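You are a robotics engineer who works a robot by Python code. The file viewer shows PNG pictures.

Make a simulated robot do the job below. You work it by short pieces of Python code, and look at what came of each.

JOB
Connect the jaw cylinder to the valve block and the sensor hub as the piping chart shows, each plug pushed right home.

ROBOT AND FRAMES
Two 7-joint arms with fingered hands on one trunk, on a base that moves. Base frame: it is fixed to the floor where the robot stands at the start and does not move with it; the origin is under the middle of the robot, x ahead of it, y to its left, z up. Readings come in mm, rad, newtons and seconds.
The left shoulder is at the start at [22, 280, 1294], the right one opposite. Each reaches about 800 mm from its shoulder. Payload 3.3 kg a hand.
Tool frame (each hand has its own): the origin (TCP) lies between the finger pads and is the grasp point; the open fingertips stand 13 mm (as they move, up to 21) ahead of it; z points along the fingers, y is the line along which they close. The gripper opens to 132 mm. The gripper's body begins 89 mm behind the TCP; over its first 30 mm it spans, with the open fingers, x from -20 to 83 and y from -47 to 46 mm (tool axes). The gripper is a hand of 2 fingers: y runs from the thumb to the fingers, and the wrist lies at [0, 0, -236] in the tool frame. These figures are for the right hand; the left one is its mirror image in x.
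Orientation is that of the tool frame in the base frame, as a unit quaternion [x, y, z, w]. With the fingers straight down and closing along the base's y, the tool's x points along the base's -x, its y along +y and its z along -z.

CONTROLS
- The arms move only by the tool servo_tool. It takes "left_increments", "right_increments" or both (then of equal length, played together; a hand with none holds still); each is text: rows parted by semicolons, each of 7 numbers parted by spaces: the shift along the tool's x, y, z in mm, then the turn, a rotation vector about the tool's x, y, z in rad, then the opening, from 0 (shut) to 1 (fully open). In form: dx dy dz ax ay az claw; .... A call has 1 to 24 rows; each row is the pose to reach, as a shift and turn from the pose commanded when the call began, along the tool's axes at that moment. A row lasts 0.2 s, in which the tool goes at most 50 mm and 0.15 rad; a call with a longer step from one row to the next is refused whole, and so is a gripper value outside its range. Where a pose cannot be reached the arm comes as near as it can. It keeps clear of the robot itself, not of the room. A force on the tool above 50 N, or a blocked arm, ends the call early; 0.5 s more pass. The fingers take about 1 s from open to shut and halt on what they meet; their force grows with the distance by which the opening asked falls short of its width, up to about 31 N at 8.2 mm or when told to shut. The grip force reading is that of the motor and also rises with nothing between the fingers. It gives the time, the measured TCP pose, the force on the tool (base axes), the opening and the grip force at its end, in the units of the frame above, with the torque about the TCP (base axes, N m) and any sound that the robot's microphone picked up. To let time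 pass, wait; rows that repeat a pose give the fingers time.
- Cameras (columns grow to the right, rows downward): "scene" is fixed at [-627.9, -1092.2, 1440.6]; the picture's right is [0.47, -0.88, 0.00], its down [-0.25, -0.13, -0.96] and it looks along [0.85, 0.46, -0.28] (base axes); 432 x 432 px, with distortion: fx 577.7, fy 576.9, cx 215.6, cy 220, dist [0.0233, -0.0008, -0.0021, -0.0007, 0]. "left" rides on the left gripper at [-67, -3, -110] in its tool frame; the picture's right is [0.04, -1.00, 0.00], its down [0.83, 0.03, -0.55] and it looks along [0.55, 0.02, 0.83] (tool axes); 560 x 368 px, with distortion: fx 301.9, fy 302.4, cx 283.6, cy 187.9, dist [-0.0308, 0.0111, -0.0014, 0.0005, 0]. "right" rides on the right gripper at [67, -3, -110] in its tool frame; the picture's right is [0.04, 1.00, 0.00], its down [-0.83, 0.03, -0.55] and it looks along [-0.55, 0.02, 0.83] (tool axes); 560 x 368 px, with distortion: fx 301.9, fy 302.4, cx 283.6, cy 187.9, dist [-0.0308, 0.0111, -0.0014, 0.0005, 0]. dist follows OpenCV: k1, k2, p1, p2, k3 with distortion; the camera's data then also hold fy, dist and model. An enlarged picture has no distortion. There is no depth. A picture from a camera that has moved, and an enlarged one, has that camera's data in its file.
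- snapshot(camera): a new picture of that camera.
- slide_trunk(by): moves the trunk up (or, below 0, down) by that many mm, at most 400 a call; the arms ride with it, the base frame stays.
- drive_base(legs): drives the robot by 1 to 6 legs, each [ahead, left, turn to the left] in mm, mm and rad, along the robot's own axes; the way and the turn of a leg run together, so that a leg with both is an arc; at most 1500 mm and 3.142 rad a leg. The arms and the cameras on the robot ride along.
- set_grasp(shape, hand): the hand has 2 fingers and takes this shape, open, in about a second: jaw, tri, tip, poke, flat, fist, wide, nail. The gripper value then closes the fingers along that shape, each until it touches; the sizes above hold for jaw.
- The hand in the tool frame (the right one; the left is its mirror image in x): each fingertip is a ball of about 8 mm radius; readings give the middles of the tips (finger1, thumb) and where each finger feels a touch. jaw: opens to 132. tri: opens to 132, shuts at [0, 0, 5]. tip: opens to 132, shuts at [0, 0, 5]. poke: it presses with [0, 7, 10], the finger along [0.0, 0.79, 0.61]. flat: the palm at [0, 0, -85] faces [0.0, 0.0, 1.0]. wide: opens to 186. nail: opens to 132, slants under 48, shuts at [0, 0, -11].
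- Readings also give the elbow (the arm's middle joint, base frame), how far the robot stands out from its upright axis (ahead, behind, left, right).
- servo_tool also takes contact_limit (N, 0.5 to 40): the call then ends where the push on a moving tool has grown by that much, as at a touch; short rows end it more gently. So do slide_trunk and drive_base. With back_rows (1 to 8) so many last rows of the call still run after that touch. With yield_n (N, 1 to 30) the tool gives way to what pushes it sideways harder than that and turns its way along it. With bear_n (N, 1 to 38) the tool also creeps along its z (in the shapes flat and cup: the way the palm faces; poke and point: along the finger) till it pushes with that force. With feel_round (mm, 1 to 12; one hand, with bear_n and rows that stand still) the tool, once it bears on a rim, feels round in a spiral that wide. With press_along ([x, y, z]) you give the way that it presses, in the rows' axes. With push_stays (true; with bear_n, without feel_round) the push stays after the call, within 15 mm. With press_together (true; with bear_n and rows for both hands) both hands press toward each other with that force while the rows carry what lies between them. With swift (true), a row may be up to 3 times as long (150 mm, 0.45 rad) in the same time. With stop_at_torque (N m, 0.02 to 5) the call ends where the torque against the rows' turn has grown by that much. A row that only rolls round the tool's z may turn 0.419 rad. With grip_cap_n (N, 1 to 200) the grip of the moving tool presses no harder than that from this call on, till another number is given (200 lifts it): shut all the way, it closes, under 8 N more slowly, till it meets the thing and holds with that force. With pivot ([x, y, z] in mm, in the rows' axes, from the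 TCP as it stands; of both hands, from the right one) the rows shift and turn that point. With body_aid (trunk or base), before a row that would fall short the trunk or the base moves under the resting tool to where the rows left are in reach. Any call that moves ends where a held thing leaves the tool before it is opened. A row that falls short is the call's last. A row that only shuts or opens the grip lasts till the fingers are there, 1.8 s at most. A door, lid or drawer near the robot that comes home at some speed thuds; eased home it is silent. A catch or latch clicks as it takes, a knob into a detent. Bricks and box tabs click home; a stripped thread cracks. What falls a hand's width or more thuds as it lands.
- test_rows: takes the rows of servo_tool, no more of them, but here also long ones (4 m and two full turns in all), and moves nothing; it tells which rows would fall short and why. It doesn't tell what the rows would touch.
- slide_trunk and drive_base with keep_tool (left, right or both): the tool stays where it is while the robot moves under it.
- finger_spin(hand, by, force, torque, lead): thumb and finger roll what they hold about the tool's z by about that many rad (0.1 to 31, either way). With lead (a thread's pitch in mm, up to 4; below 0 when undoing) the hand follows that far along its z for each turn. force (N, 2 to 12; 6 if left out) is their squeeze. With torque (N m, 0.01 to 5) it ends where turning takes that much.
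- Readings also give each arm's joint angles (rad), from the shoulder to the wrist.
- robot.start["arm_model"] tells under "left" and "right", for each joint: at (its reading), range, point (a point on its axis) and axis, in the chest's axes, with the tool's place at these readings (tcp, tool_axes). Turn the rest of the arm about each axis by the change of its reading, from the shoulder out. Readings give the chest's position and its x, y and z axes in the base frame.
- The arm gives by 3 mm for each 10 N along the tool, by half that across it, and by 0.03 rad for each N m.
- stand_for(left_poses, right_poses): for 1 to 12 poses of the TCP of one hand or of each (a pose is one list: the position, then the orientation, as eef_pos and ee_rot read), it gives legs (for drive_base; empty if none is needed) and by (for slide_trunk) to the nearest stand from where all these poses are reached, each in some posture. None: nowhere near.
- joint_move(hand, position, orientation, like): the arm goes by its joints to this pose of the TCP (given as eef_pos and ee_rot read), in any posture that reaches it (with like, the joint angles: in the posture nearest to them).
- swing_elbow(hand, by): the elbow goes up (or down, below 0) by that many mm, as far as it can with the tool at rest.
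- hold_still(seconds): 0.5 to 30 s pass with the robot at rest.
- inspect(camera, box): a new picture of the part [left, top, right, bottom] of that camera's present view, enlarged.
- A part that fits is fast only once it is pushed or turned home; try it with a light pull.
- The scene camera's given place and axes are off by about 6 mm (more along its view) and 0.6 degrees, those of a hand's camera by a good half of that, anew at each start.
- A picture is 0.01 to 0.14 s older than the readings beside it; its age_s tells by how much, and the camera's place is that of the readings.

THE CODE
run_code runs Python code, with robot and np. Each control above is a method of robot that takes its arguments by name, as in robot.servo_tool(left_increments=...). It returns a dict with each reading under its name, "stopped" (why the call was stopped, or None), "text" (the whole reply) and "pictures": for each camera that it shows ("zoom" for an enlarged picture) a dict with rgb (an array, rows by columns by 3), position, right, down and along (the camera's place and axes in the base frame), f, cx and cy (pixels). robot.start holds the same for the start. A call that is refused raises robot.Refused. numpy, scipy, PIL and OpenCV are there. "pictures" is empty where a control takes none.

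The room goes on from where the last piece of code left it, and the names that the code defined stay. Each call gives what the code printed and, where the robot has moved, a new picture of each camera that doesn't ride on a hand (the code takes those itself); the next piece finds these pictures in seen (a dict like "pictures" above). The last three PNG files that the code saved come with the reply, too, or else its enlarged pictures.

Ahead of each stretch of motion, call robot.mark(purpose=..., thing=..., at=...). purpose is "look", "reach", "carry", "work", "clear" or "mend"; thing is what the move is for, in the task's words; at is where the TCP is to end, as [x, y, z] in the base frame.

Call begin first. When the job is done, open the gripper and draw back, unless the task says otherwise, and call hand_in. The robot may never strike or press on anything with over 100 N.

Request:
begin()

```text
The code runs in /workdir/runs/start0.
time: 0.0
left_eef_pos: [331.6, 455.0, 1148.3]
left_ee_rot: [0.0, 1.0, 0.0, -0.001]
left_force: [-0.4, 0.4, 0.2]
left_torque: [-0.01, 0.02, -0.01]
left_gripper_width: 131.9
left_grip_force: 0.1
left_shape: jaw
left_fingertips: [[0.6, 74.1, 5.4], [-0.2, -74.8, 4.6]]
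left_joint angles: [-0.298, 2.384, 0.232, 1.873, -1.119, 0.667, -2.45]
left_elbow: [115.6, 476.3, 1493.1]
right_eef_pos: [326.4, -246.6, 1168.2]
right_ee_rot: [-0.001, 1.0, 0.0, 0.0]
right_force: [-0.7, 0.2, -0.7]
right_torque: [0.0, 0.02, 0.0]
right_gripper_width: 131.8
right_grip_force: 0.1
right_shape: jaw
right_fingertips: [[-0.4, 73.8, 4.7], [-0.3, -73.9, 4.3]]
right_joint angles: [2.449, 0.592, -1.991, 2.065, -1.325, 0.663, 1.405]
right_elbow: [193.9, -421.9, 1481.1]
trunk travel left (down, up): [-575.0, 186.0]
robot x, y, heading: [-2.2, 5.0, -0.004]
stands out: [422.0, 280.0, 550.0, 489.0]
chest position: [5.2, 1.4, 1293.7]
chest axes: [[0.9999, 0.0, -0.0103], [0.0, 1.0, -0.0007], [0.0103, 0.0007, 0.9999]]
at 0 s; pictures: scene
```

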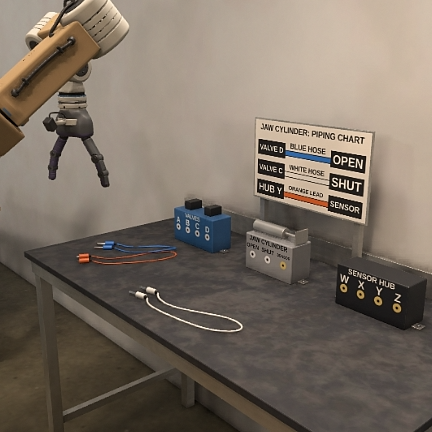

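```python
from PIL import Image
import cv2
print(robot.start.keys())
print(robot.start['arm_model'])
def sv(p,name,scale=1):
    im=Image.fromarray(p['rgb'])
    if scale!=1: im=im.resize((int(im.width*scale),int(im.height*scale)),Image.LANCZOS)
    im.save(name)
r=robot.inspect(camera='scene',box=[245,110,385,250]); z=r['pictures']['zoom']; print({k:v for k,v in z.items() if k!='rgb'}, z['rgb'].shape); sv(z,'chart.png')
L=robot.snapshot(camera='left')['pictures']['left']; R=robot.snapshot(camera='right')['pictures']['right']
print({k:v for k,v in L.items() if k!='rgb'})
print({k:v for k,v in R.items() if k!='rgb'})
sv(L,'l.png',2); sv(R,'r.png',2)
```

```text
dict_keys(['stopped', 'text', 'time', 'left_eef_pos', 'left_ee_rot', 'left_force', 'left_torque', 'left_gripper_width', 'left_grip_force', 'left_shape', 'left_fingertips', 'left_joint angles', 'left_elbow', 'right_eef_pos', 'right_ee_rot', 'right_force', 'right_torque', 'right_gripper_width', 'right_grip_force', 'right_shape', 'right_fingertips', 'right_joint angles', 'right_elbow', 'trunk travel left (down, up)', 'robot x, y, heading', 'stands out', 'chest position', 'chest axes', 'pictures', 'arm_model'])
{'left': {'at': [-0.2981, 2.38499, 0.23248, 1.87291, -1.11841, 0.66741, -2.45131], 'range': [[-1.15192, 2.96706], [-0.40143, 2.56563], [-2.56563, 2.56563], [0.03491, 2.51327], [-1.46608, 1.46608], [-2.00713, 2.00713], [-3.00197, 3.00197]], 'point': [[16.2, 213.3, 1.1], [16.2, 279.3, 1.1], [34.7, 339.2, 61.9], [105.4, 474.3, 200.1], [291.6, 419.4, 151.9], [320.2, 453.2, 96.7], [320.9, 453.3, 41.7]], 'axis': [[0.0, -1.0, -0.0007], [0.9568, 0.0002, -0.2908], [-0.2115, -0.686, -0.6962], [0.0261, 0.7081, -0.7057], [-0.4926, -0.6051, -0.6254], [-0.771, 0.6368, -0.0089], [-0.0121, -0.0007, 0.9999]], 'slides': [False,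 False, False, False, False, False, False], 'tcp': [323.1, 453.4, -139.7], 'tool_axes': [[-0.9999, 0.0, -0.0121], [0.0, 1.0, 0.0007], [0.0121, 0.0007, -0.9999]]}, 'right': {'at': [2.4487, 0.59114, -1.9916, 2.06507, -1.32401, 0.66392, 1.40516], 'range': [[-1.15192, 2.96706], [-0.40143, 2.56563], [-2.56563, 2.56563], [0.03491, 2.51327], [-1.46608, 1.46608], [-2.00713, 2.00713], [-3.00197, 3.00197]], 'point': [[16.2, -215.1, 0.8], [16.2, -281.1, 0.7], [62.4, -329.9, 56.6], [188.2, -422.1, 190.9], [271.6, -241.3, 171.6], [315.4, -248.5, 116.5], [316.2, -248.4, 61.5]], 'axis': [[0.0, -1.0, -0.0007], [0.7713, 0.0005, -0.6365], [0.5284, -0.5578, 0.64], [-0.5591, 0.3386, 0.7568], [0.7683, -0.1315, 0.6265], [0.1656, 0.9862, 0.004], [0.0136, 0.0017, -0.9999]], 'slides': [False, False, False, False, False, False, False], 'tcp': [318.6, -248.1, -119.8], 'tool_axes': [[-0.9999, 0.0009, -0.0136], [0.0008, 1.0, 0.0017], [0.0136, 0.0017, -0.9999]]}}
{'position': array([ -627.9, -1092.2,  1440.6]), 'right': array([ 0.4742, -0.8804,  0.    ]), 'down': array([-0.247 , -0.133 , -0.9598]), 'along': array([ 0.8451,  0.4551, -0.2806]), 'f': 1782.2, 'cx': -90.3, 'cy': 339.1, 'age_s': 0.13} (432, 432, 3)
{'position': array([ 397.8,  453.5, 1258.3]), 'right': array([-0.0421, -0.9992,  0.0011]), 'down': array([-0.8311,  0.0356,  0.555 ]), 'along': array([-0.5545,  0.0225, -0.8319]), 'f': 301.9, 'cx': 283.6, 'cy': 187.9, 'fy': 302.4, 'dist': array([-0.0308,  0.0111, -0.0014,  0.0005,  0.    ]), 'model': 'radial', 'age_s': 0.138}
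{'position': array([ 260.3, -249.2, 1280. ]), 'right': array([-3.960e-02,  9.992e-01,  1.000e-04]), 'down': array([0.8326, 0.033 , 0.553 ]), 'along': array([ 0.5525,  0.022 , -0.8332]), 'f': 301.9, 'cx': 283.6, 'cy': 187.9, 'fy': 302.4, 'dist': array([-0.0308,  0.0111, -0.0014,  0.0005,  0.    ]), 'model': 'radial', 'age_s': 0.131}
at 0 s; pictures: chart.png, l.png, r.png
```

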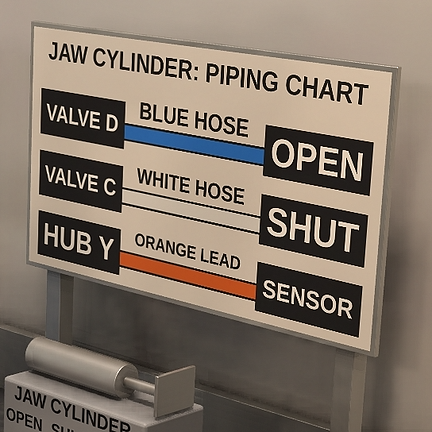

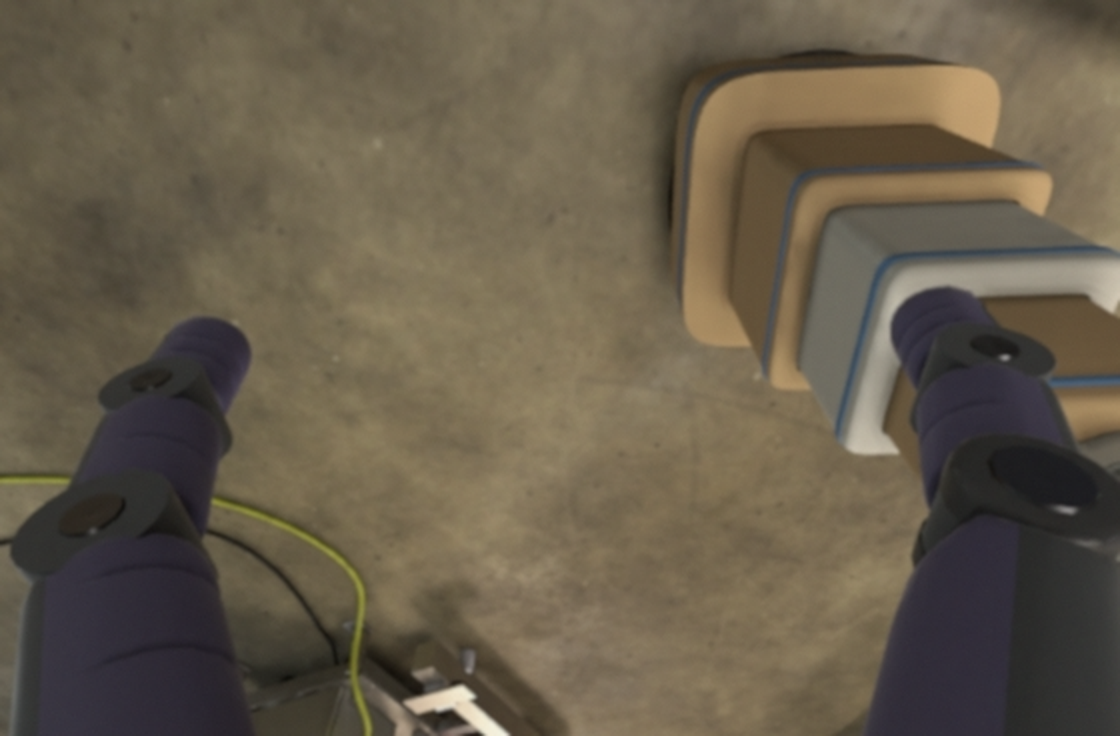

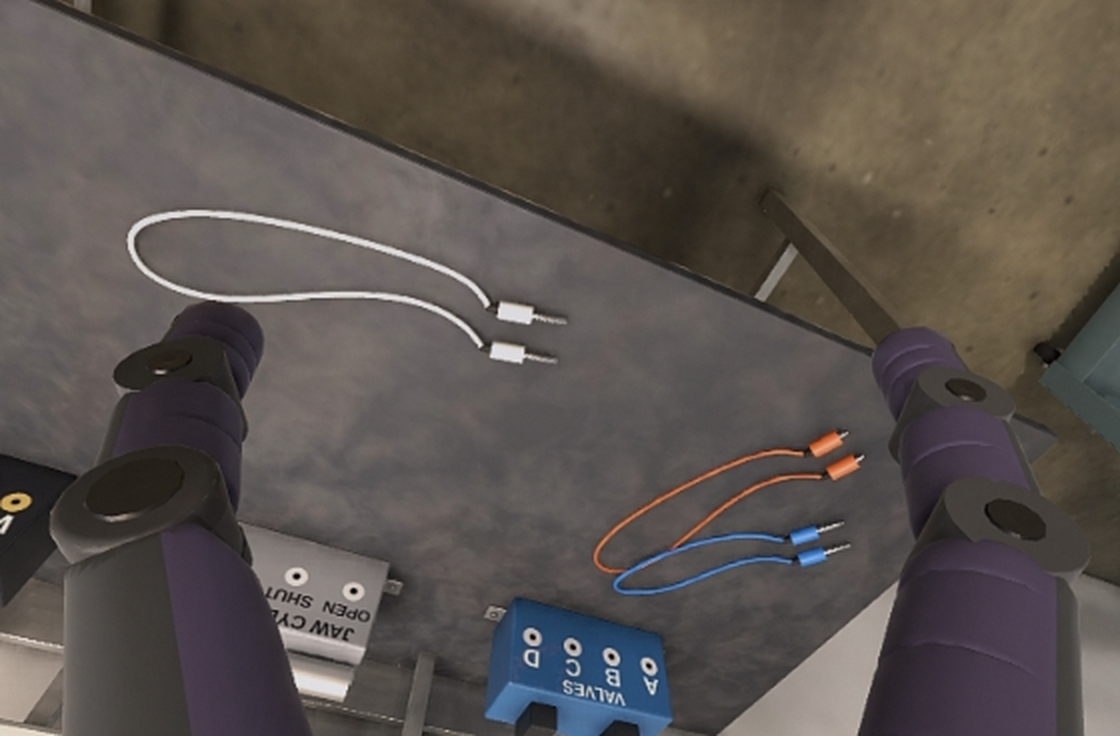

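```python
Z={}
def insp(cam,box,name=None,scale=2):
    z=robot.inspect(camera=cam,box=box)['pictures']['zoom']
    if name:
        Z[name]=z; sv(z,name+'.png',scale)
    return z
insp('scene',[165,190,237,262],'s_valve')
insp('scene',[240,215,316,291],'s_cyl')
insp('scene',[332,248,432,348],'s_hub')
for k in Z: print(k,{a:v for a,v in Z[k].items() if a!='rgb'})
```

```text
s_valve {'position': array([ -627.9, -1092.2,  1440.6]), 'right': array([ 0.4742, -0.8804,  0.    ]), 'down': array([-0.247 , -0.133 , -0.9598]), 'along': array([ 0.8451,  0.4551, -0.2806]), 'f': 3460.1, 'cx': 303.1, 'cy': 179.7, 'age_s': 0.13}
s_cyl {'position': array([ -627.9, -1092.2,  1440.6]), 'right': array([ 0.4742, -0.8804,  0.    ]), 'down': array([-0.247 , -0.133 , -0.9598]), 'along': array([ 0.8451,  0.4551, -0.2806]), 'f': 3275.8, 'cx': -137.9, 'cy': 28.4, 'age_s': 0.13}
s_hub {'position': array([ -627.9, -1092.2,  1440.6]), 'right': array([ 0.4742, -0.8804,  0.    ]), 'down': array([-0.247 , -0.133 , -0.9598]), 'along': array([ 0.8451,  0.4551, -0.2806]), 'f': 2492.7, 'cx': -500.9, 'cy': -121.2, 'age_s': 0.13}
at 0 s; pictures: s_valve.png, s_cyl.png, s_hub.png
```

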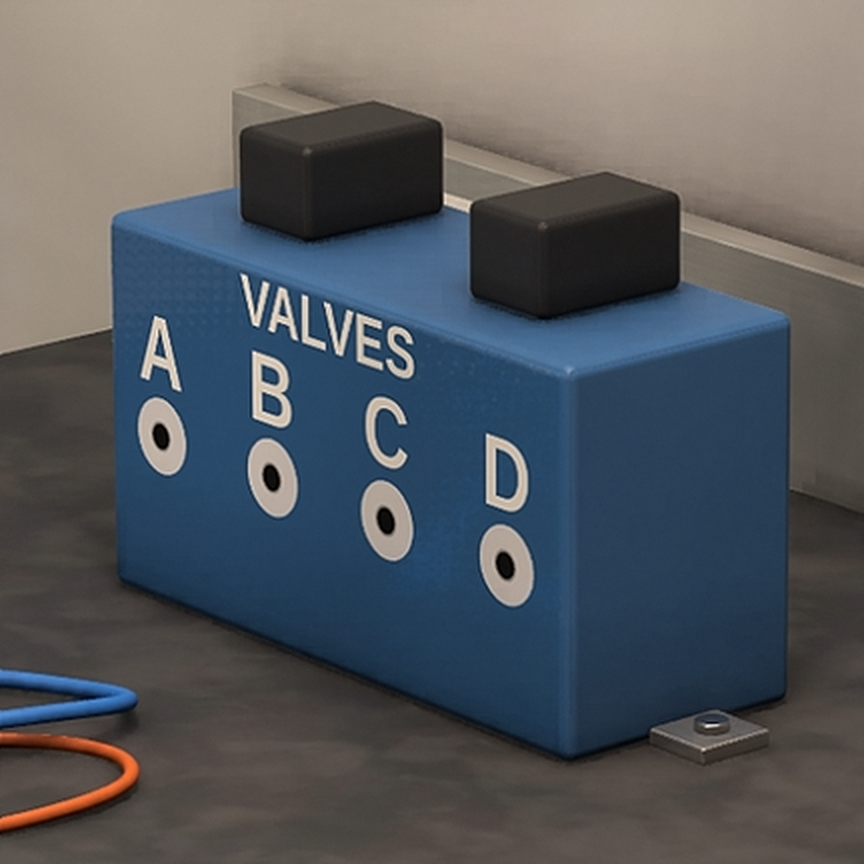

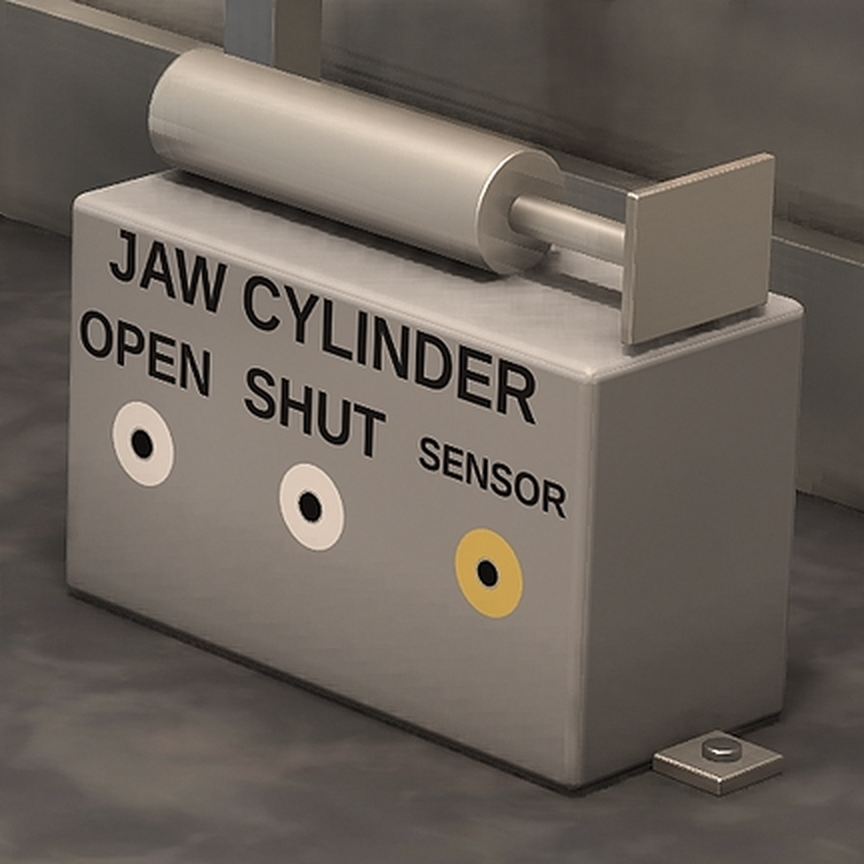

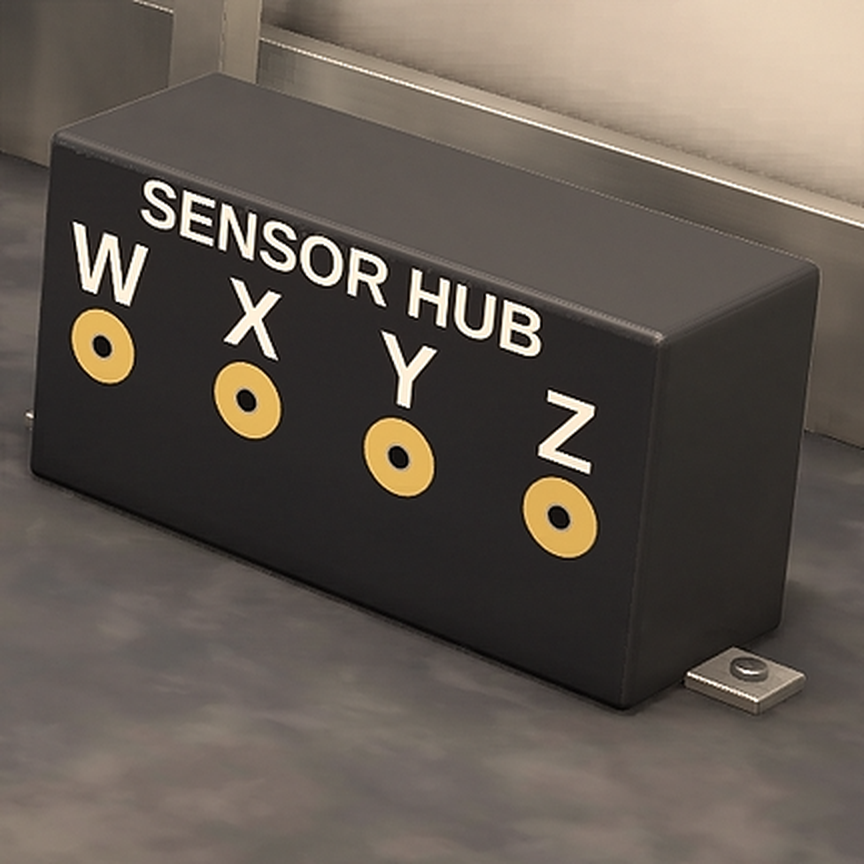

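```python
insp('scene',[70,220,142,292],'s_bo')
insp('scene',[115,260,187,332],'s_w')
insp('scene',[10,190,250,430],'s_tab')
```

```text
at 0 s; pictures: s_bo.png, s_w.png, s_tab.png
```

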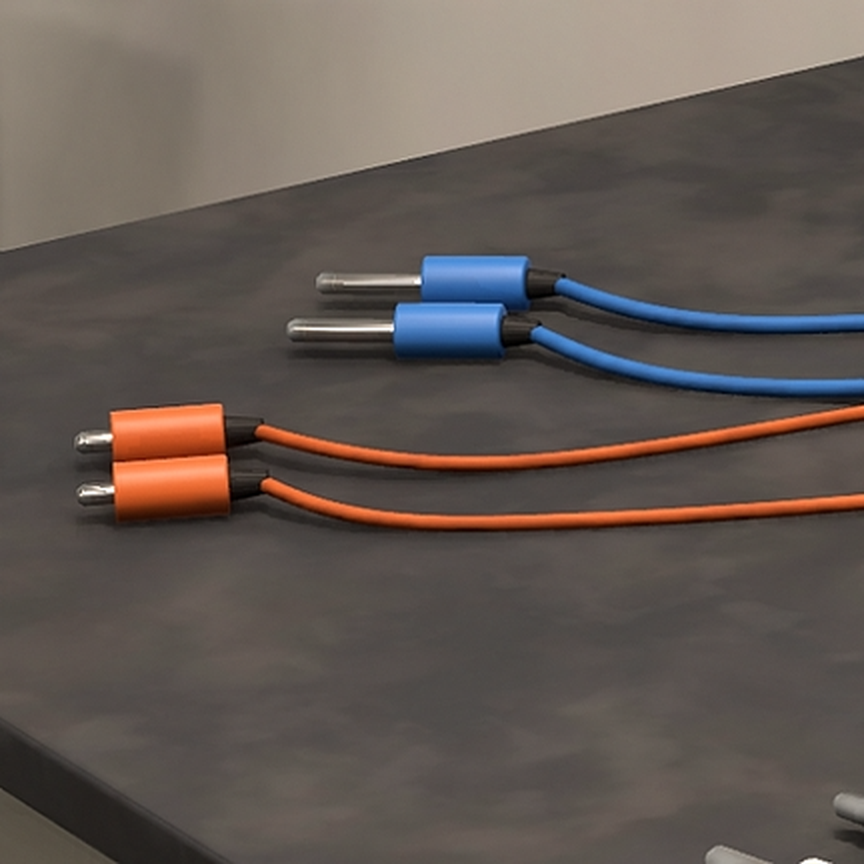

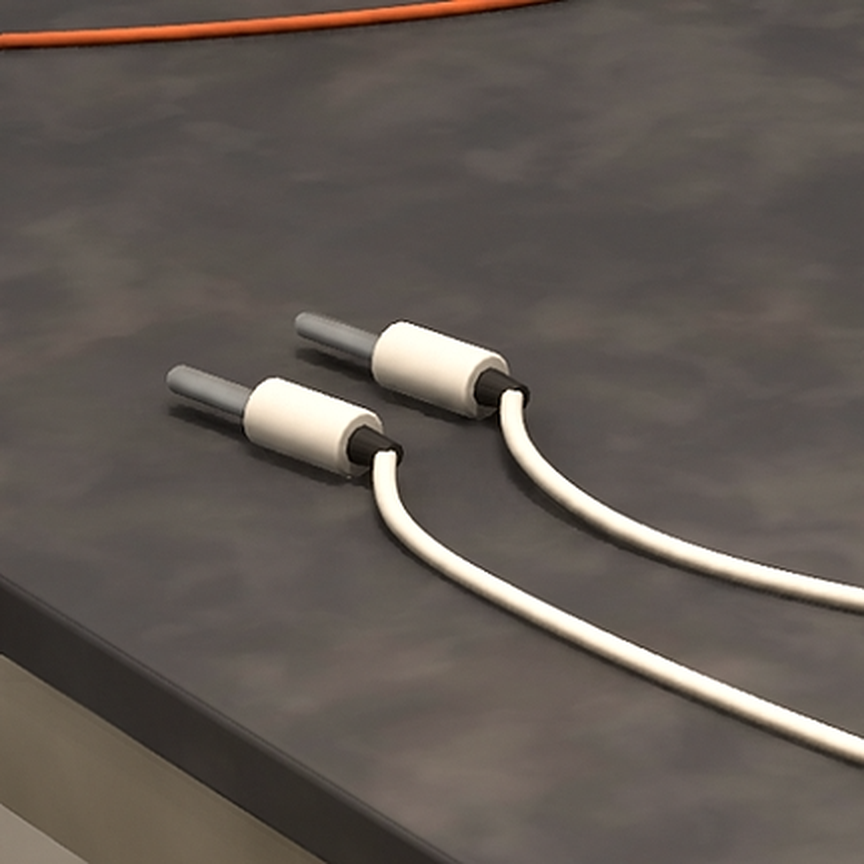

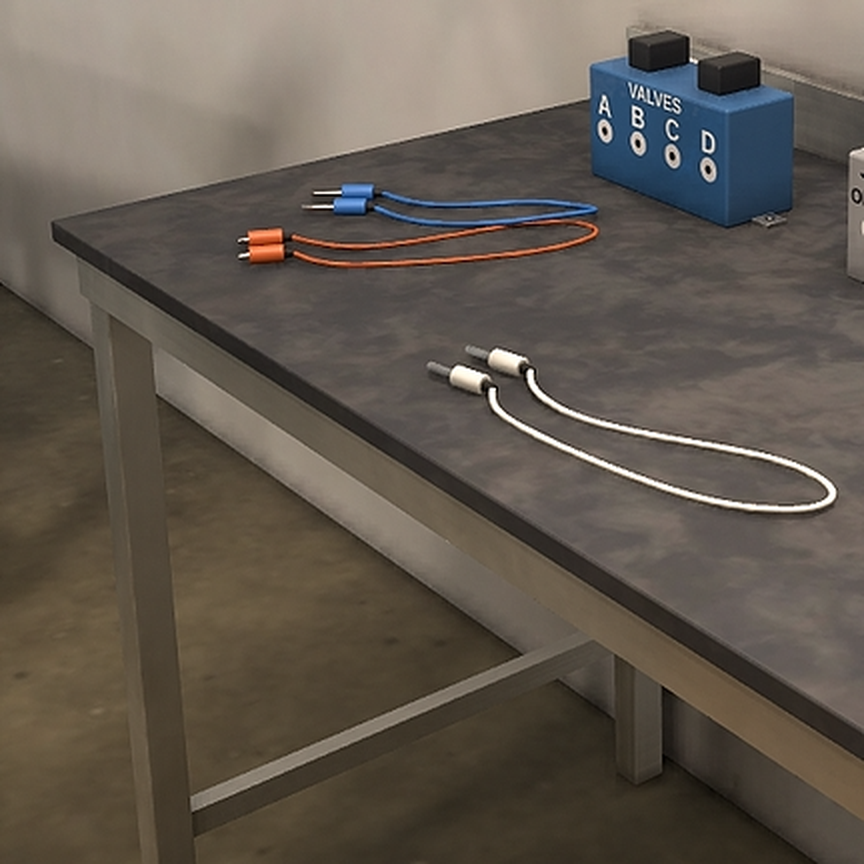

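```python
insp('right',[215,135,308,196],'r_w')
insp('right',[350,205,470,295],'r_bo')
insp('right',[230,285,350,365],'r_v')
for k in ['r_w','r_bo','r_v']: print(k,{a:v for a,v in Z[k].items() if a!='rgb'},Z[k]['rgb'].shape)
```

```text
r_w {'position': array([ 260.3, -249.2, 1280. ]), 'right': array([-3.960e-02,  9.992e-01,  1.000e-04]), 'down': array([0.8326, 0.033 , 0.553 ]), 'along': array([ 0.5525,  0.022 , -0.8332]), 'f': 1814.6, 'cx': 413.5, 'cy': 319.0, 'age_s': 0.131} (369, 560, 3)
r_bo {'position': array([ 260.3, -249.2, 1280. ]), 'right': array([-3.960e-02,  9.992e-01,  1.000e-04]), 'down': array([0.8326, 0.033 , 0.553 ]), 'along': array([ 0.5525,  0.022 , -0.8332]), 'f': 1218.7, 'cx': -235.4, 'cy': -69.4, 'age_s': 0.131} (369, 560, 3)
r_v {'position': array([ 260.3, -249.2, 1280. ]), 'right': array([-3.960e-02,  9.992e-01,  1.000e-04]), 'down': array([0.8326, 0.033 , 0.553 ]), 'along': array([ 0.5525,  0.022 , -0.8332]), 'f': 1363.3, 'cx': 250.9, 'cy': -439.9, 'age_s': 0.131} (369, 560, 3)
at 0 s; pictures: r_w.png, r_bo.png, r_v.png
```

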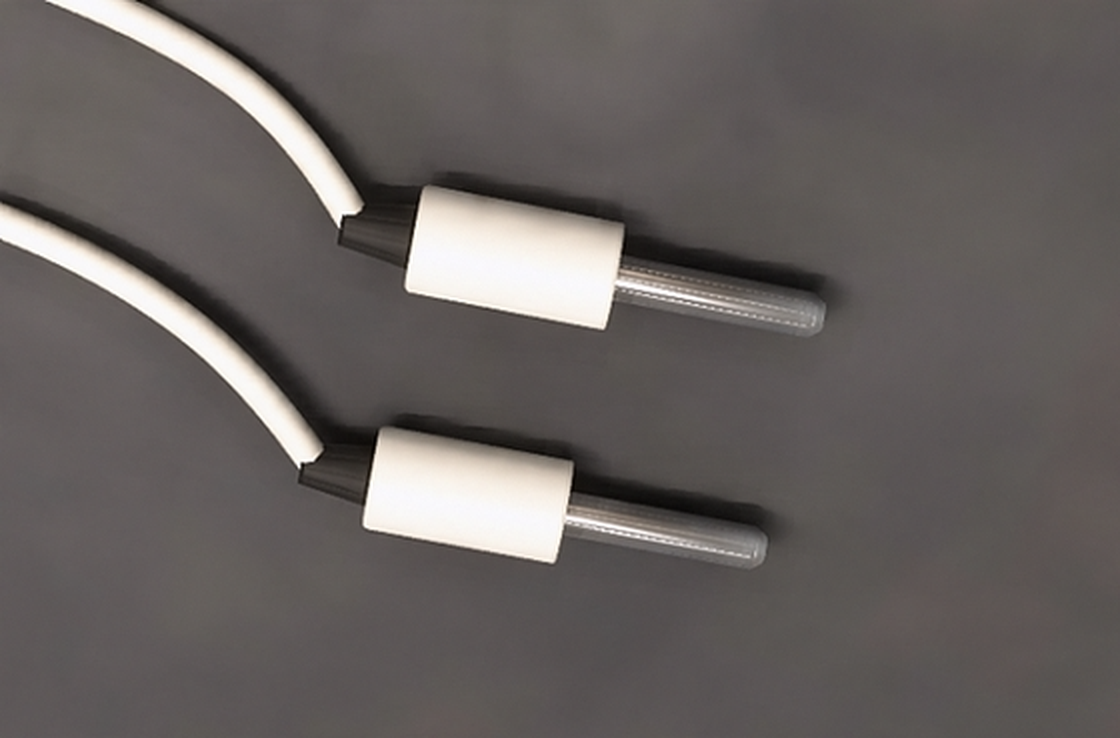

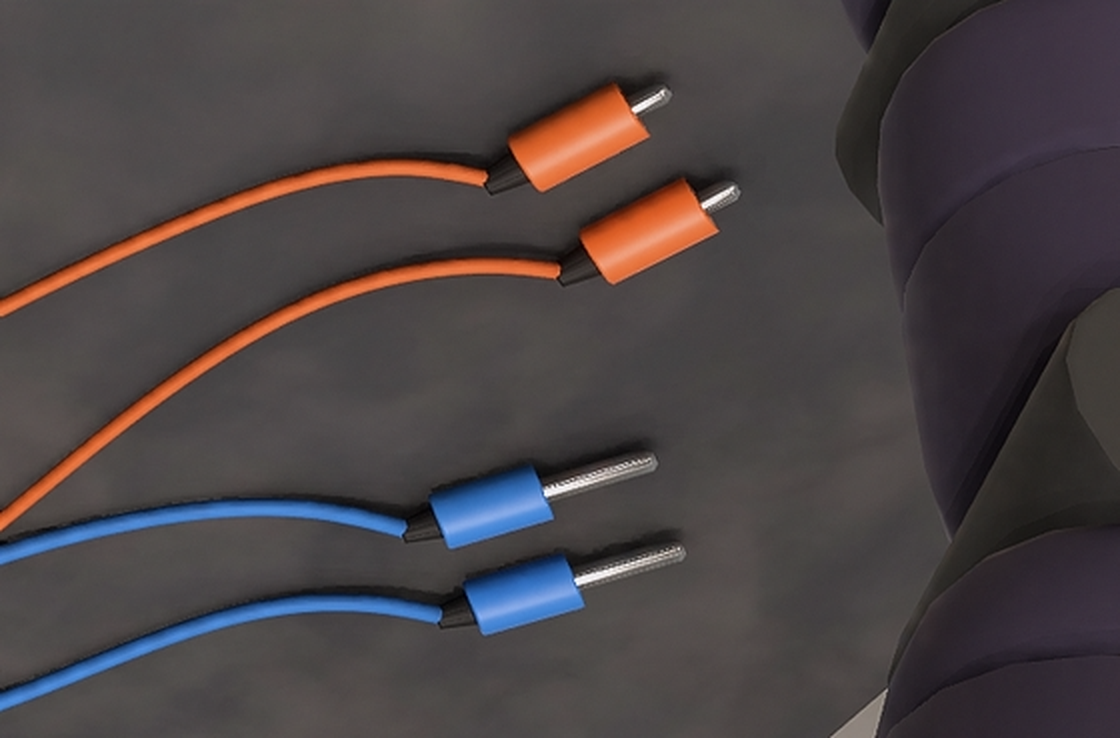

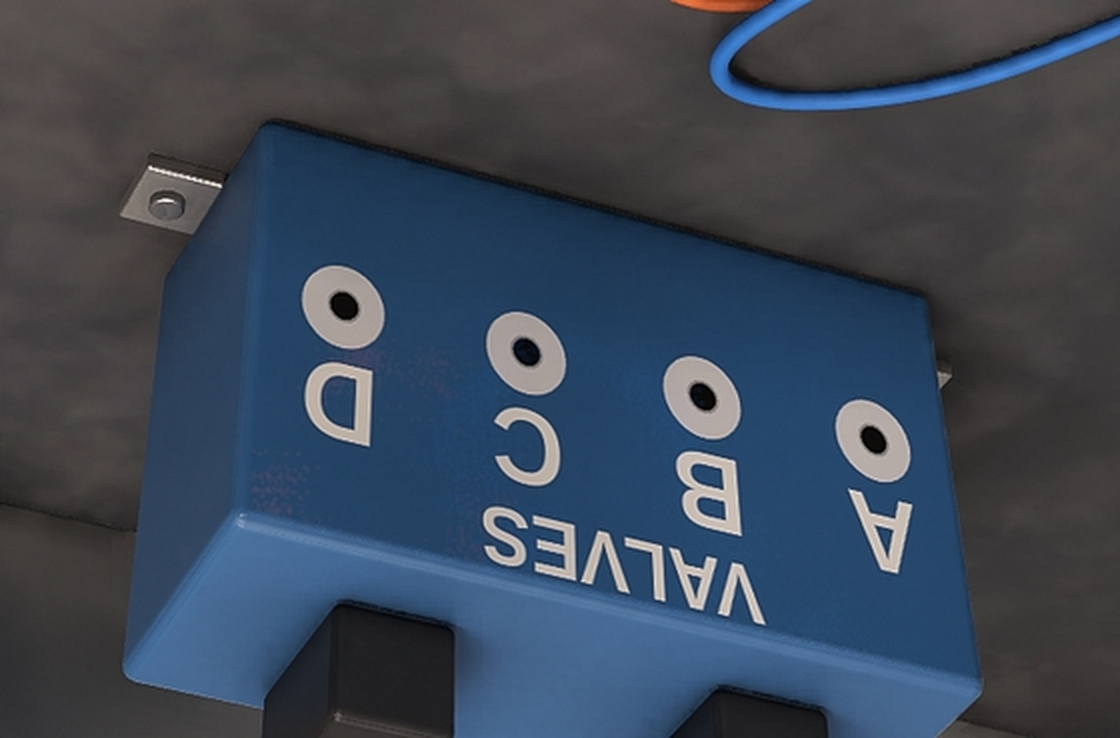

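```python
insp('right',[105,250,215,330],'r_c')
insp('right',[0,215,60,305],'r_h')
from scipy.spatial.transform import Rotation as Rot
np.set_printoptions(precision=2,suppress=True,linewidth=150)
def ray(p,u,v,s=2):
    u=(u+0.5)/s-0.5; v=(v+0.5)/s-0.5
    if 'dist' in p:
        K=np.array([[p['f'],0,p['cx']],[0,p.get('fy',p['f']),p['cy']],[0,0,1]])
        x,y=cv2.undistortPoints(np.array([[[u,v]]],float),K,np.array(p['dist']))[0,0]
    else:
        x=(u-p['cx'])/p['f']; y=(v-p['cy'])/p['f']
    d=x*np.array(p['right'])+y*np.array(p['down'])+np.array(p['along'])
    return np.array(p['position'],float), d/np.linalg.norm(d)
def tri(*rays):
    A=np.zeros((3,3));b=np.zeros(3)
    for o,d in rays:
        M=np.eye(3)-np.outer(d,d);A+=M;b+=M@o
    X=np.linalg.solve(A,b)
    return X,[round(float(np.linalg.norm(np.cross(X-o,d))),1) for o,d in rays]
def onz(r,z):
    o,d=r; return o+d*(z-o[2])/d[2]
def proj(p,X,s=2):
    q=np.array(X,float)-p['position']; x=q@p['right']/(q@p['along']); y=q@p['down']/(q@p['along'])
    if 'dist' in p:
        k1,k2,p1,p2,k3=p['dist']; r2=x*x+y*y; g=1+k1*r2+k2*r2*r2
        x,y=x*g+2*p1*x*y+p2*(r2+2*x*x), y*g+p1*(r2+2*y*y)+2*p2*x*y
    return np.array([(p['cx']+p['f']*x+0.5)*s-0.5,(p['cy']+p.get('fy',p['f'])*y+0.5)*s-0.5])
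pts={'A':(('s_valve',161,436),('r_v',873,440)),'B':(('s_valve',271,478),('r_v',702,397)),'C':(('s_valve',386,521),('r_v',526,352)),'D':(('s_valve',505,566),('r_v',344,306)),
'vbolt':(('s_valve',712,720),('r_v',167,208)),
'vcorner_top':(('s_valve',570,373),('r_v',241,520)),
'vcorner_bot':(('s_valve',570,758),('r_v',269,121)),
'w1tip':(('s_w',170,375),('r_w',825,313)),'w2tip':(('s_w',298,322),('r_w',766,548)),
'w1back':(('s_w',394,452),('r_w',342,230)),'w2back':(('s_w',520,392),('r_w',303,470)),
'o1tip':(('s_bo',77,494),('r_bo',671,94)),'o2tip':(('s_bo',75,441),('r_bo',739,189)),
'o1back':(('s_bo',266,481),('r_bo',488,184)),'o2back':(('s_bo',261,429),('r_bo',560,276)),
'b1tip':(('s_bo',287,329),('r_bo',657,461)),'b2tip':(('s_bo',316,282),('r_bo',685,551)),
'b1back':(('s_bo',538,329),('r_bo',405,531)),'b2back':(('s_bo',562,282),('r_bo',440,617)),
}
P={}
for k,v in pts.items():
    X,e=tri(*[ray(Z[n],u,w) for n,u,w in v]); P[k]=X; print(k,X,e)
```

```text
A [ 905.99 -129.81  892.87] [2.5, 2.5]
B [ 891.01 -173.75  891.55] [2.6, 2.6]
C [ 875.93 -217.95  890.26] [2.5, 2.5]
D [ 860.37 -262.48  889.17] [2.5, 2.5]
vbolt [ 884.98 -310.07  847.11] [2.3, 2.3]
vcorner_top [ 856.88 -283.1   944.61] [2.0, 2.0]
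vcorner_bot [ 856.15 -283.86  841.27] [2.4, 2.4]
w1tip [ 493.51 -237.25  841.89] [4.5, 4.5]
w2tip [ 531.32 -244.17  841.98] [4.6, 4.6]
w1back [ 483.53 -302.73  841.71] [4.4, 4.4]
w2back [ 520.8  -309.51  842.75] [4.3, 4.3]
o1tip [599.08  30.8  842.86] [6.0, 6.0]
o2tip [625.46  54.4  844.37] [6.1, 6.1]
o1back [626.06  -5.83 844.49] [5.6, 5.6]
o2back [653.29  18.41 845.47] [5.7, 5.7]
b1tip [712.23  58.59 848.11] [5.9, 5.9]
b2tip [743.47  74.61 849.51] [5.9, 5.9]
b1back [739.17  -1.24 849.9 ] [4.7, 4.7]
b2back [770.56  15.16 851.06] [4.6, 4.6]
at 0 s; pictures: r_c.png, r_h.png
```

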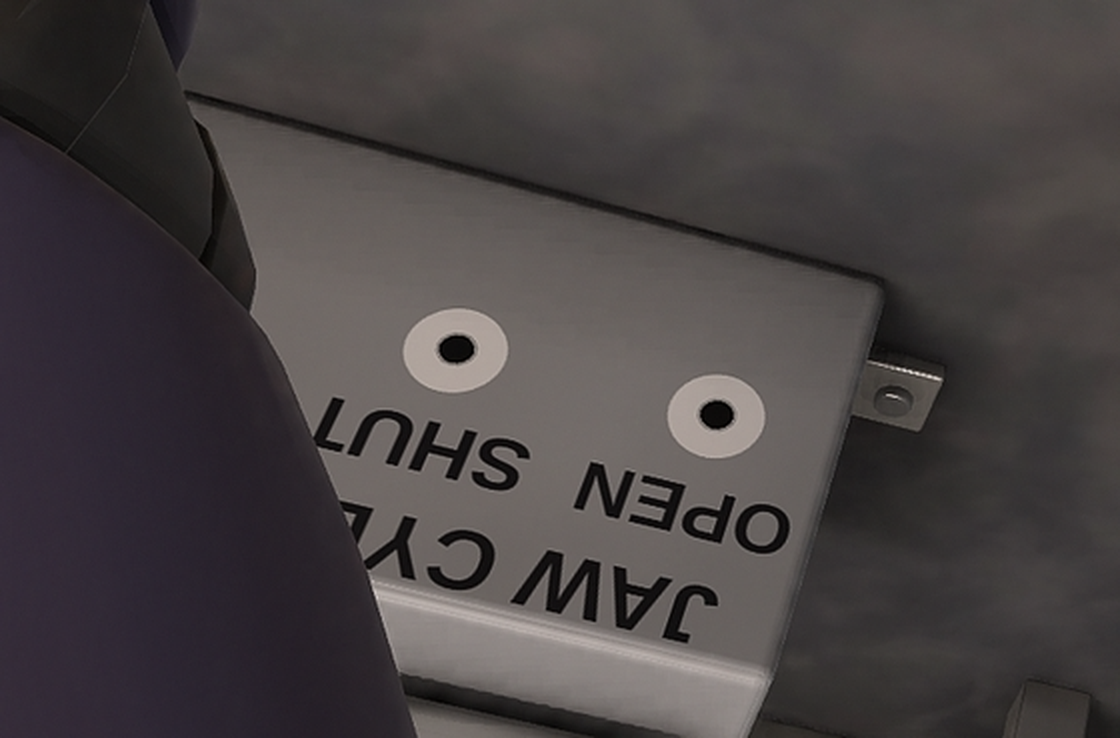

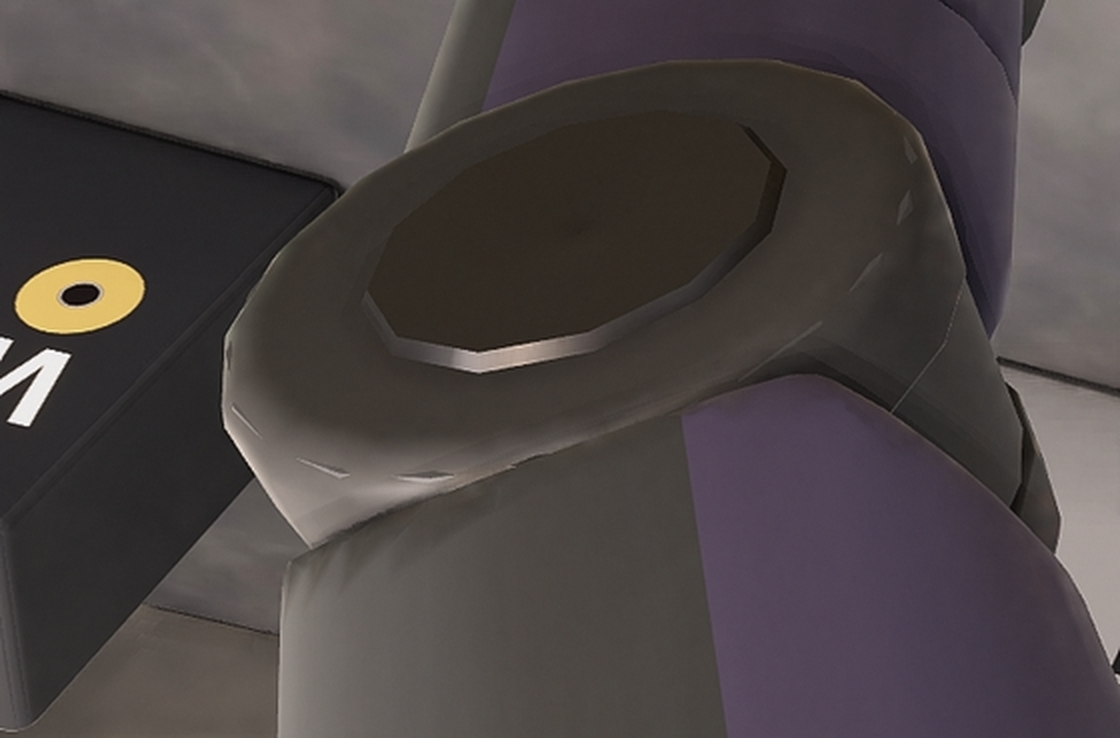

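```python
insp('scene',[40,120,120,200],'s_hand')
insp('right',[60,130,153,191],'r_thumb')
insp('right',[410,140,503,201],'r_fing')
S0=robot.start
def pose(r,h='right'): return np.array(r[h+'_eef_pos'],float), Rot.from_quat(r[h+'_ee_rot'])
p0,R0=pose(S0)
for t in S0['right_fingertips']:
    X=p0+R0.apply(t); print(X,proj(Z['s_hand'],X),proj(Z['r_thumb'],X),proj(Z['r_fing'],X))
print(robot.start['text'])
```

```text
[ 326.65 -172.8  1163.5 ] [183.83 638.06] [4582.43  517.69] [439.64 398.58]
[ 326.85 -320.5  1163.9 ] [748.01 711.1 ] [678.84 392.81] [-3484.26   273.05]
time: 0.0
left_eef_pos: [331.6, 455.0, 1148.3]
left_ee_rot: [0.0, 1.0, 0.0, -0.001]
left_force: [-0.4, 0.4, 0.2]
left_torque: [-0.01, 0.02, -0.01]
left_gripper_width: 131.9
left_grip_force: 0.1
left_shape: jaw
left_fingertips: [[0.6, 74.1, 5.4], [-0.2, -74.8, 4.6]]
left_joint angles: [-0.298, 2.384, 0.232, 1.873, -1.119, 0.667, -2.45]
left_elbow: [115.6, 476.3, 1493.1]
right_eef_pos: [326.4, -246.6, 1168.2]
right_ee_rot: [-0.001, 1.0, 0.0, 0.0]
right_force: [-0.7, 0.2, -0.7]
right_torque: [0.0, 0.02, 0.0]
right_gripper_width: 131.8
right_grip_force: 0.1
right_shape: jaw
right_fingertips: [[-0.4, 73.8, 4.7], [-0.3, -73.9, 4.3]]
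right_joint angles: [2.449, 0.592, -1.991, 2.065, -1.325, 0.663, 1.405]
right_elbow: [193.9, -421.9, 1481.1]
trunk travel left (down, up): [-575.0, 186.0]
robot x, y, heading: [-2.2, 5.0, -0.004]
stands out: [422.0, 280.0, 550.0, 489.0]
chest position: [5.2, 1.4, 1293.7]
chest axes: [[0.9999, 0.0, -0.0103], [0.0, 1.0, -0.0007], [0.0103, 0.0007, 0.9999]]
at 0 s; pictures: s_hand.png, r_thumb.png, r_fing.png
```

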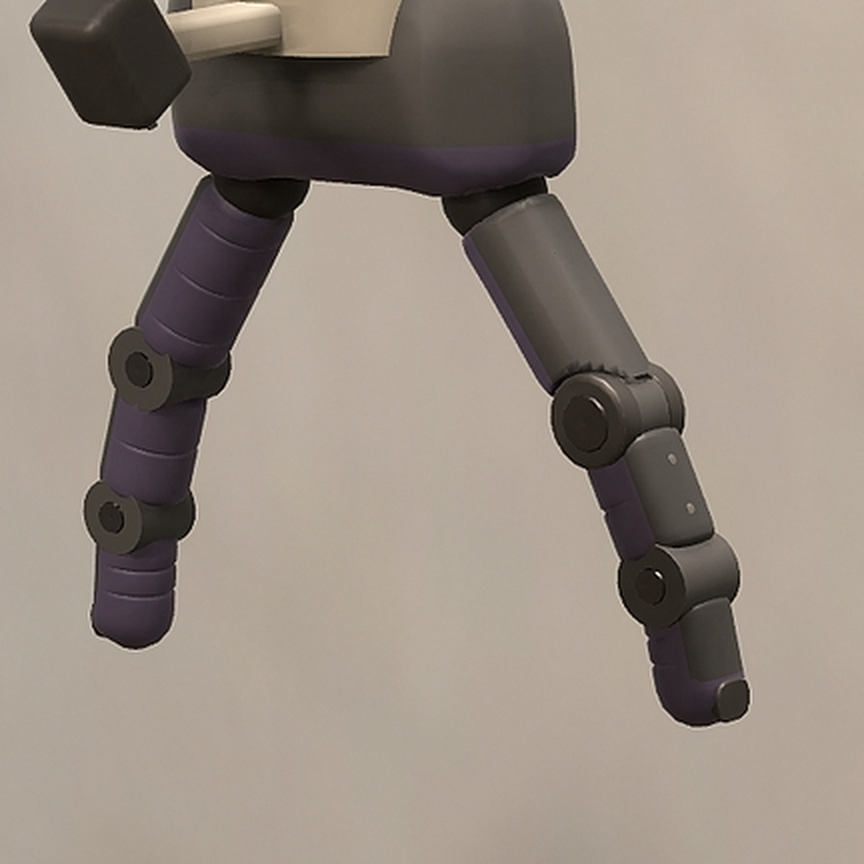

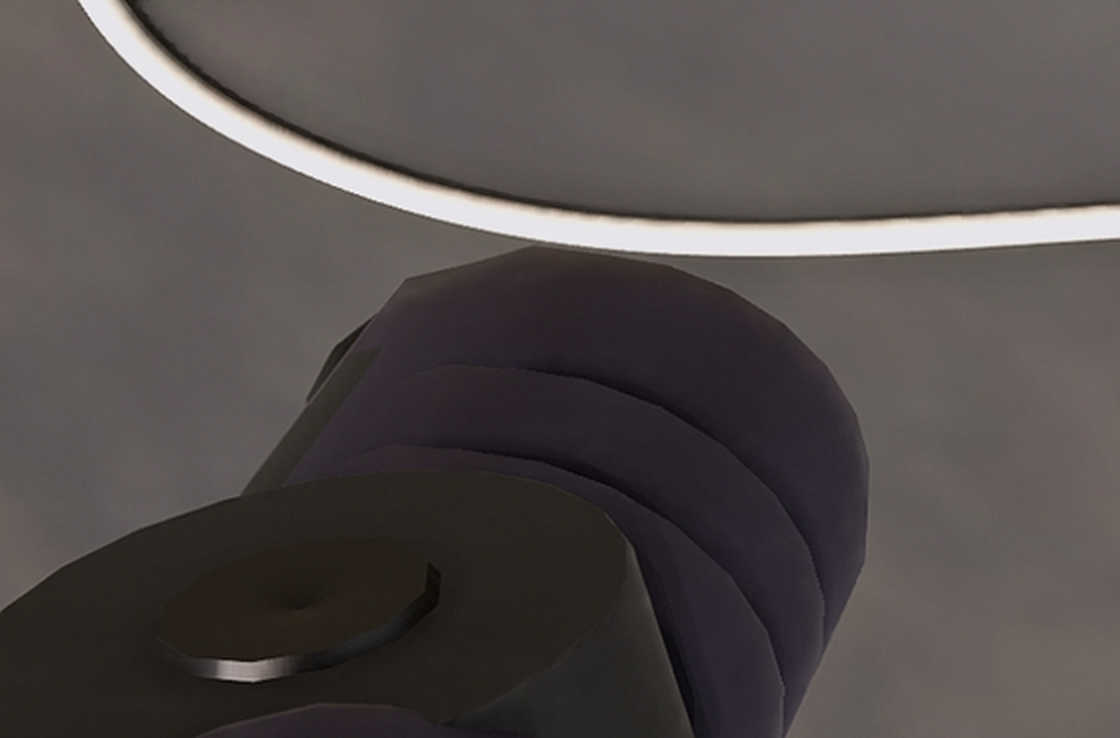

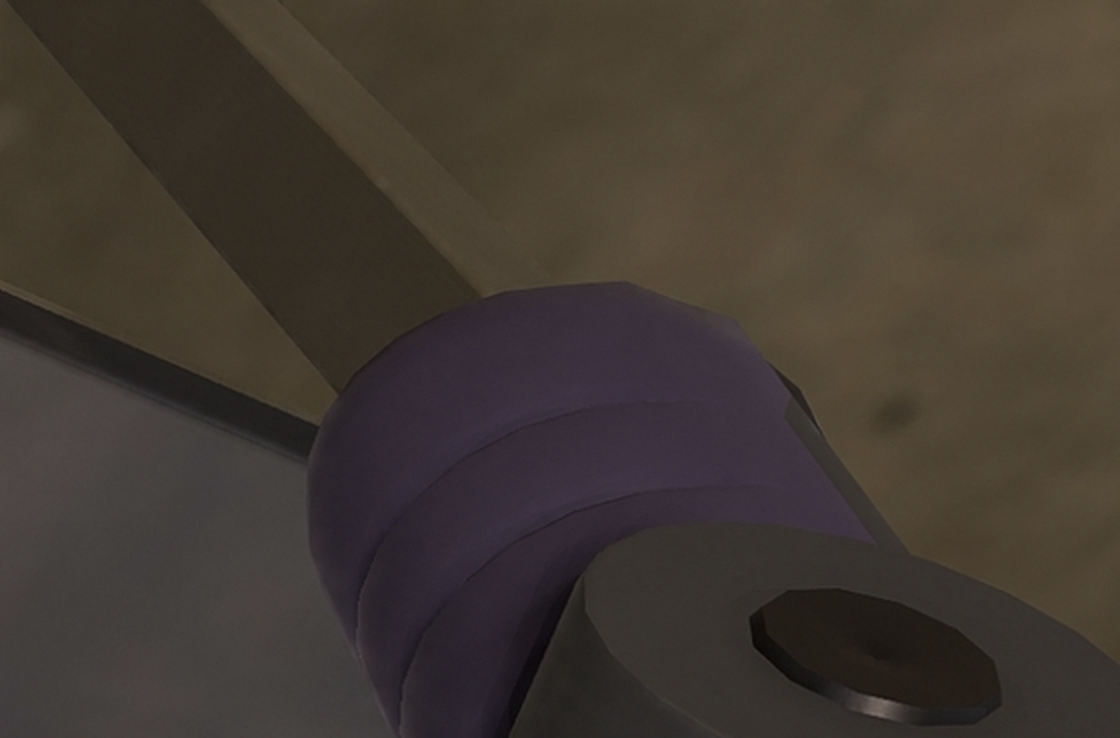

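```python
from scipy.optimize import least_squares
def refine_port(z,u,v,s=2,rad=None):
    # centre of the dark hole, by thresholded centroid; returns coordinates at scale s
    g=z['rgb'].astype(float).mean(2); u0=(u+.5)/s-.5; v0=(v+.5)/s-.5
    G=cv2.resize(g,None,fx=4,fy=4,interpolation=cv2.INTER_CUBIC)
    U=int(round((u0+.5)*4-.5));V=int(round((v0+.5)*4-.5))
    w=int((rad or 14)*4)
    y0,x0=max(V-w,0),max(U-w,0)
    sub=G[y0:V+w+1,x0:U+w+1]
    lo=G[V-3:V+4,U-3:U+4].mean(); hi=np.percentile(sub,80)
    m=(sub<lo+0.4*(hi-lo)).astype(np.uint8)
    n,lab=cv2.connectedComponents(m); l=lab[V-y0,U-x0]
    ys,xs=np.nonzero(lab==l)
    return ((xs.mean()+x0+.5)/4)*s-.5, ((ys.mean()+y0+.5)/4)*s-.5
# views: name -> (picture, tool pose or None)
VP={k:(None if k.startswith('s_') else pose(S0)) for k in Z}
OBS=[] # (point, view, u, v, sigma_px at scale 2)
def ob(pt,view,u,v,sig=1.5,port=False):
    if port:
        u2,v2=refine_port(Z[view],u,v); 
        if np.hypot(u2-u,v2-v)>5: print('refine far',pt,view,u,v,u2,v2)
        else: u,v=u2,v2
    OBS.append((pt,view,u,v,sig))
for k,v in pts.items():
    for n,u,w in v: ob(k,n,u,w,sig=0.7 if k in 'ABCD' else (5 if 'corner' in k else 3),port=k in 'ABCD')
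for k,n,u,w in [('OPEN','s_cyl',142,443),('SHUT','s_cyl',310,507),('SENSOR','s_cyl',487,572),('OPEN','r_c',716,414),('SHUT','r_c',456,349),('W','s_hub',102,346),('X','s_hub',246,400),('Y','s_hub',398,457),('Zp','s_hub',559,517),('W','r_h',80,294)]:
    ob(k,n,u,w,0.7,True)
CAMPOS=np.array([67,-3,-110.])
# nominal camera axes in the tool from the start picture
def camR(p): return np.array([p['right'],p['down'],p['along']]).T
print('cam in tool',R0.inv().apply(R['position']-p0), R0.inv().as_matrix()@camR(R))
def corrected(p,tp,xs,xr):
    q=dict(p)
    if tp is None:
        M=Rot.from_rotvec(xs[3:]).as_matrix()@camR(p); q['position']=np.array(p['position'])+xs[:3]
    else:
        M=Rot.from_rotvec(tp[1].apply(xr[3:])).as_matrix()@camR(p); q['position']=np.array(p['position'])+tp[1].apply(xr[:3])
    q['right'],q['down'],q['along']=M.T
    return q
names=sorted(set(o[0] for o in OBS))
P.update({'OPEN':np.array([800,-460,885.]),'SHUT':np.array([780,-520,885.]),'SENSOR':np.array([760,-580,885.]),'W':np.array([700,-750,880.]),'X':np.array([680,-800,880.]),'Y':np.array([660,-850,880.]),'Zp':np.array([640,-900,880.])})
tipsW=[p0+R0.apply(t) for t in ([0,74.3,4.7],[0,-74.3,4.7])]
def res(x):
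    xs,xr=x[:6],x[6:12]; Q=dict(zip(names,x[13:].reshape(-1,3))); zp=x[12]
    C={k:corrected(Z[k],VP[k],xs,xr) for k in VP}
    r=list(xs[:3]/6)+list(xs[3:]/0.008)+list(xr[:3]/3)+list(xr[3:]/0.005)
    for pt,view,u,v,sig in OBS: r+=list((proj(C[view],Q[pt])-[u,v])/sig)
    for k in names:
        if k.endswith('tip') or k.endswith('back'): r.append((Q[k][2]-zp)/0.5)
    for grp in (['A','B','C','D'],['OPEN','SHUT','SENSOR'],['W','X','Y','Zp']):
        for a,b in zip(grp,grp[1:]): r.append((Q[a][2]-Q[b][2])/0.05)
        for a,b,c in zip(grp,grp[1:],grp[2:]): r+=list((Q[a]-2*Q[b]+Q[c])[:2]/0.05)
    r+=list((Q['vcorner_top']-Q['vcorner_bot'])[:2]/1.5)
    r+=list((proj(C['s_hand'],tipsW[0])-[134,612])/6)+list((proj(C['s_hand'],tipsW[1])-[700,686])/6)
    r+=list((proj(C['r_thumb'],tipsW[1])-[618,475])/30)+list((proj(C['r_fing'],tipsW[0])-[557,510])/30)
    return np.array(r)
x0=np.r_[np.zeros(12),845,np.array([P[k] for k in names]).ravel()]
sol=least_squares(res,x0,x_scale='jac'); x=sol.x
print(sol.cost,x[:3],x[3:6]*57.3,x[6:9],x[9:12]*57.3,x[12]); print(res(x)[-8:])
Q=dict(zip(names,x[13:].reshape(-1,3))); XS,XR=x[:6].copy(),x[6:12].copy()
for k in names: print(k,Q[k])
for a,b in [('A','D'),('OPEN','SENSOR'),('W','Zp')]:
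    d=Q[a]-Q[b]; print(a,b,np.linalg.norm(d),np.degrees(np.arctan2(d[1],d[0]))-90)
for a in ['w1','w2','o1','o2','b1','b2']:
    d=Q[a+'tip']-Q[a+'back']; print(a,np.linalg.norm(d),np.degrees(np.arctan2(d[1],d[0])))
```

```text
cam in tool [  66.11   -2.47 -111.8 ] [[ 0.04 -0.83 -0.55]
 [ 1.    0.03  0.02]
 [-0.   -0.55  0.83]]
6.020728760850748 [ 0.66 -1.83  1.97] [-0.25  0.23 -0.32] [ 1.11 -1.59  6.  ] [-0.24 -0.1  -0.1 ] 830.0180025463798
[-0.3  -0.12  0.22  0.28  0.22  0.26 -0.5  -0.59]
A [ 936.55 -123.97  872.5 ]
B [ 918.43 -170.25  872.5 ]
C [ 900.31 -216.53  872.49]
D [ 882.2  -262.81  872.49]
OPEN [ 807.97 -452.63  872.43]
SENSOR [ 764.41 -563.83  872.43]
SHUT [ 786.19 -508.23  872.43]
W [ 689.95 -753.79  872.53]
X [ 671.78 -800.1   872.53]
Y [ 653.62 -846.41  872.53]
Zp [ 635.46 -892.72  872.53]
b1back [761.85   7.09 830.07]
b1tip [731.95  66.93 829.99]
b2back [796.15  25.22 830.06]
b2tip [766.21  84.98 829.99]
o1back [638.88  -2.5  829.95]
o1tip [609.64  33.25 829.92]
o2back [667.94  23.13 829.96]
o2tip [638.14  58.59 830.  ]
vbolt [ 906.41 -311.63  829.83]
vcorner_bot [ 877.94 -284.49  823.33]
vcorner_top [ 878.14 -284.27  929.37]
w1back [ 490.23 -305.7   830.1 ]
w1tip [ 500.6  -239.3   830.07]
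w2back [ 528.7  -312.44  830.21]
w2tip [ 539.37 -246.22  829.9 ]
A D 149.09031555616465 -21.37917734358166
OPEN SENSOR 119.42864168934611 -21.391944122549518
W Zp 149.2342480928069 -21.414149691438837
w1 67.2068620443624 81.12260461655741
w2 67.08050892640013 80.84942040347872
o1 46.18505577337594 129.27373634901687
o2 46.321134990177775 130.03666490672924
b1 66.89915336828965 116.54859491509623
b2 66.841349371539 116.6111141524728
at 0 s; pictures: none, as the robot has not moved
```

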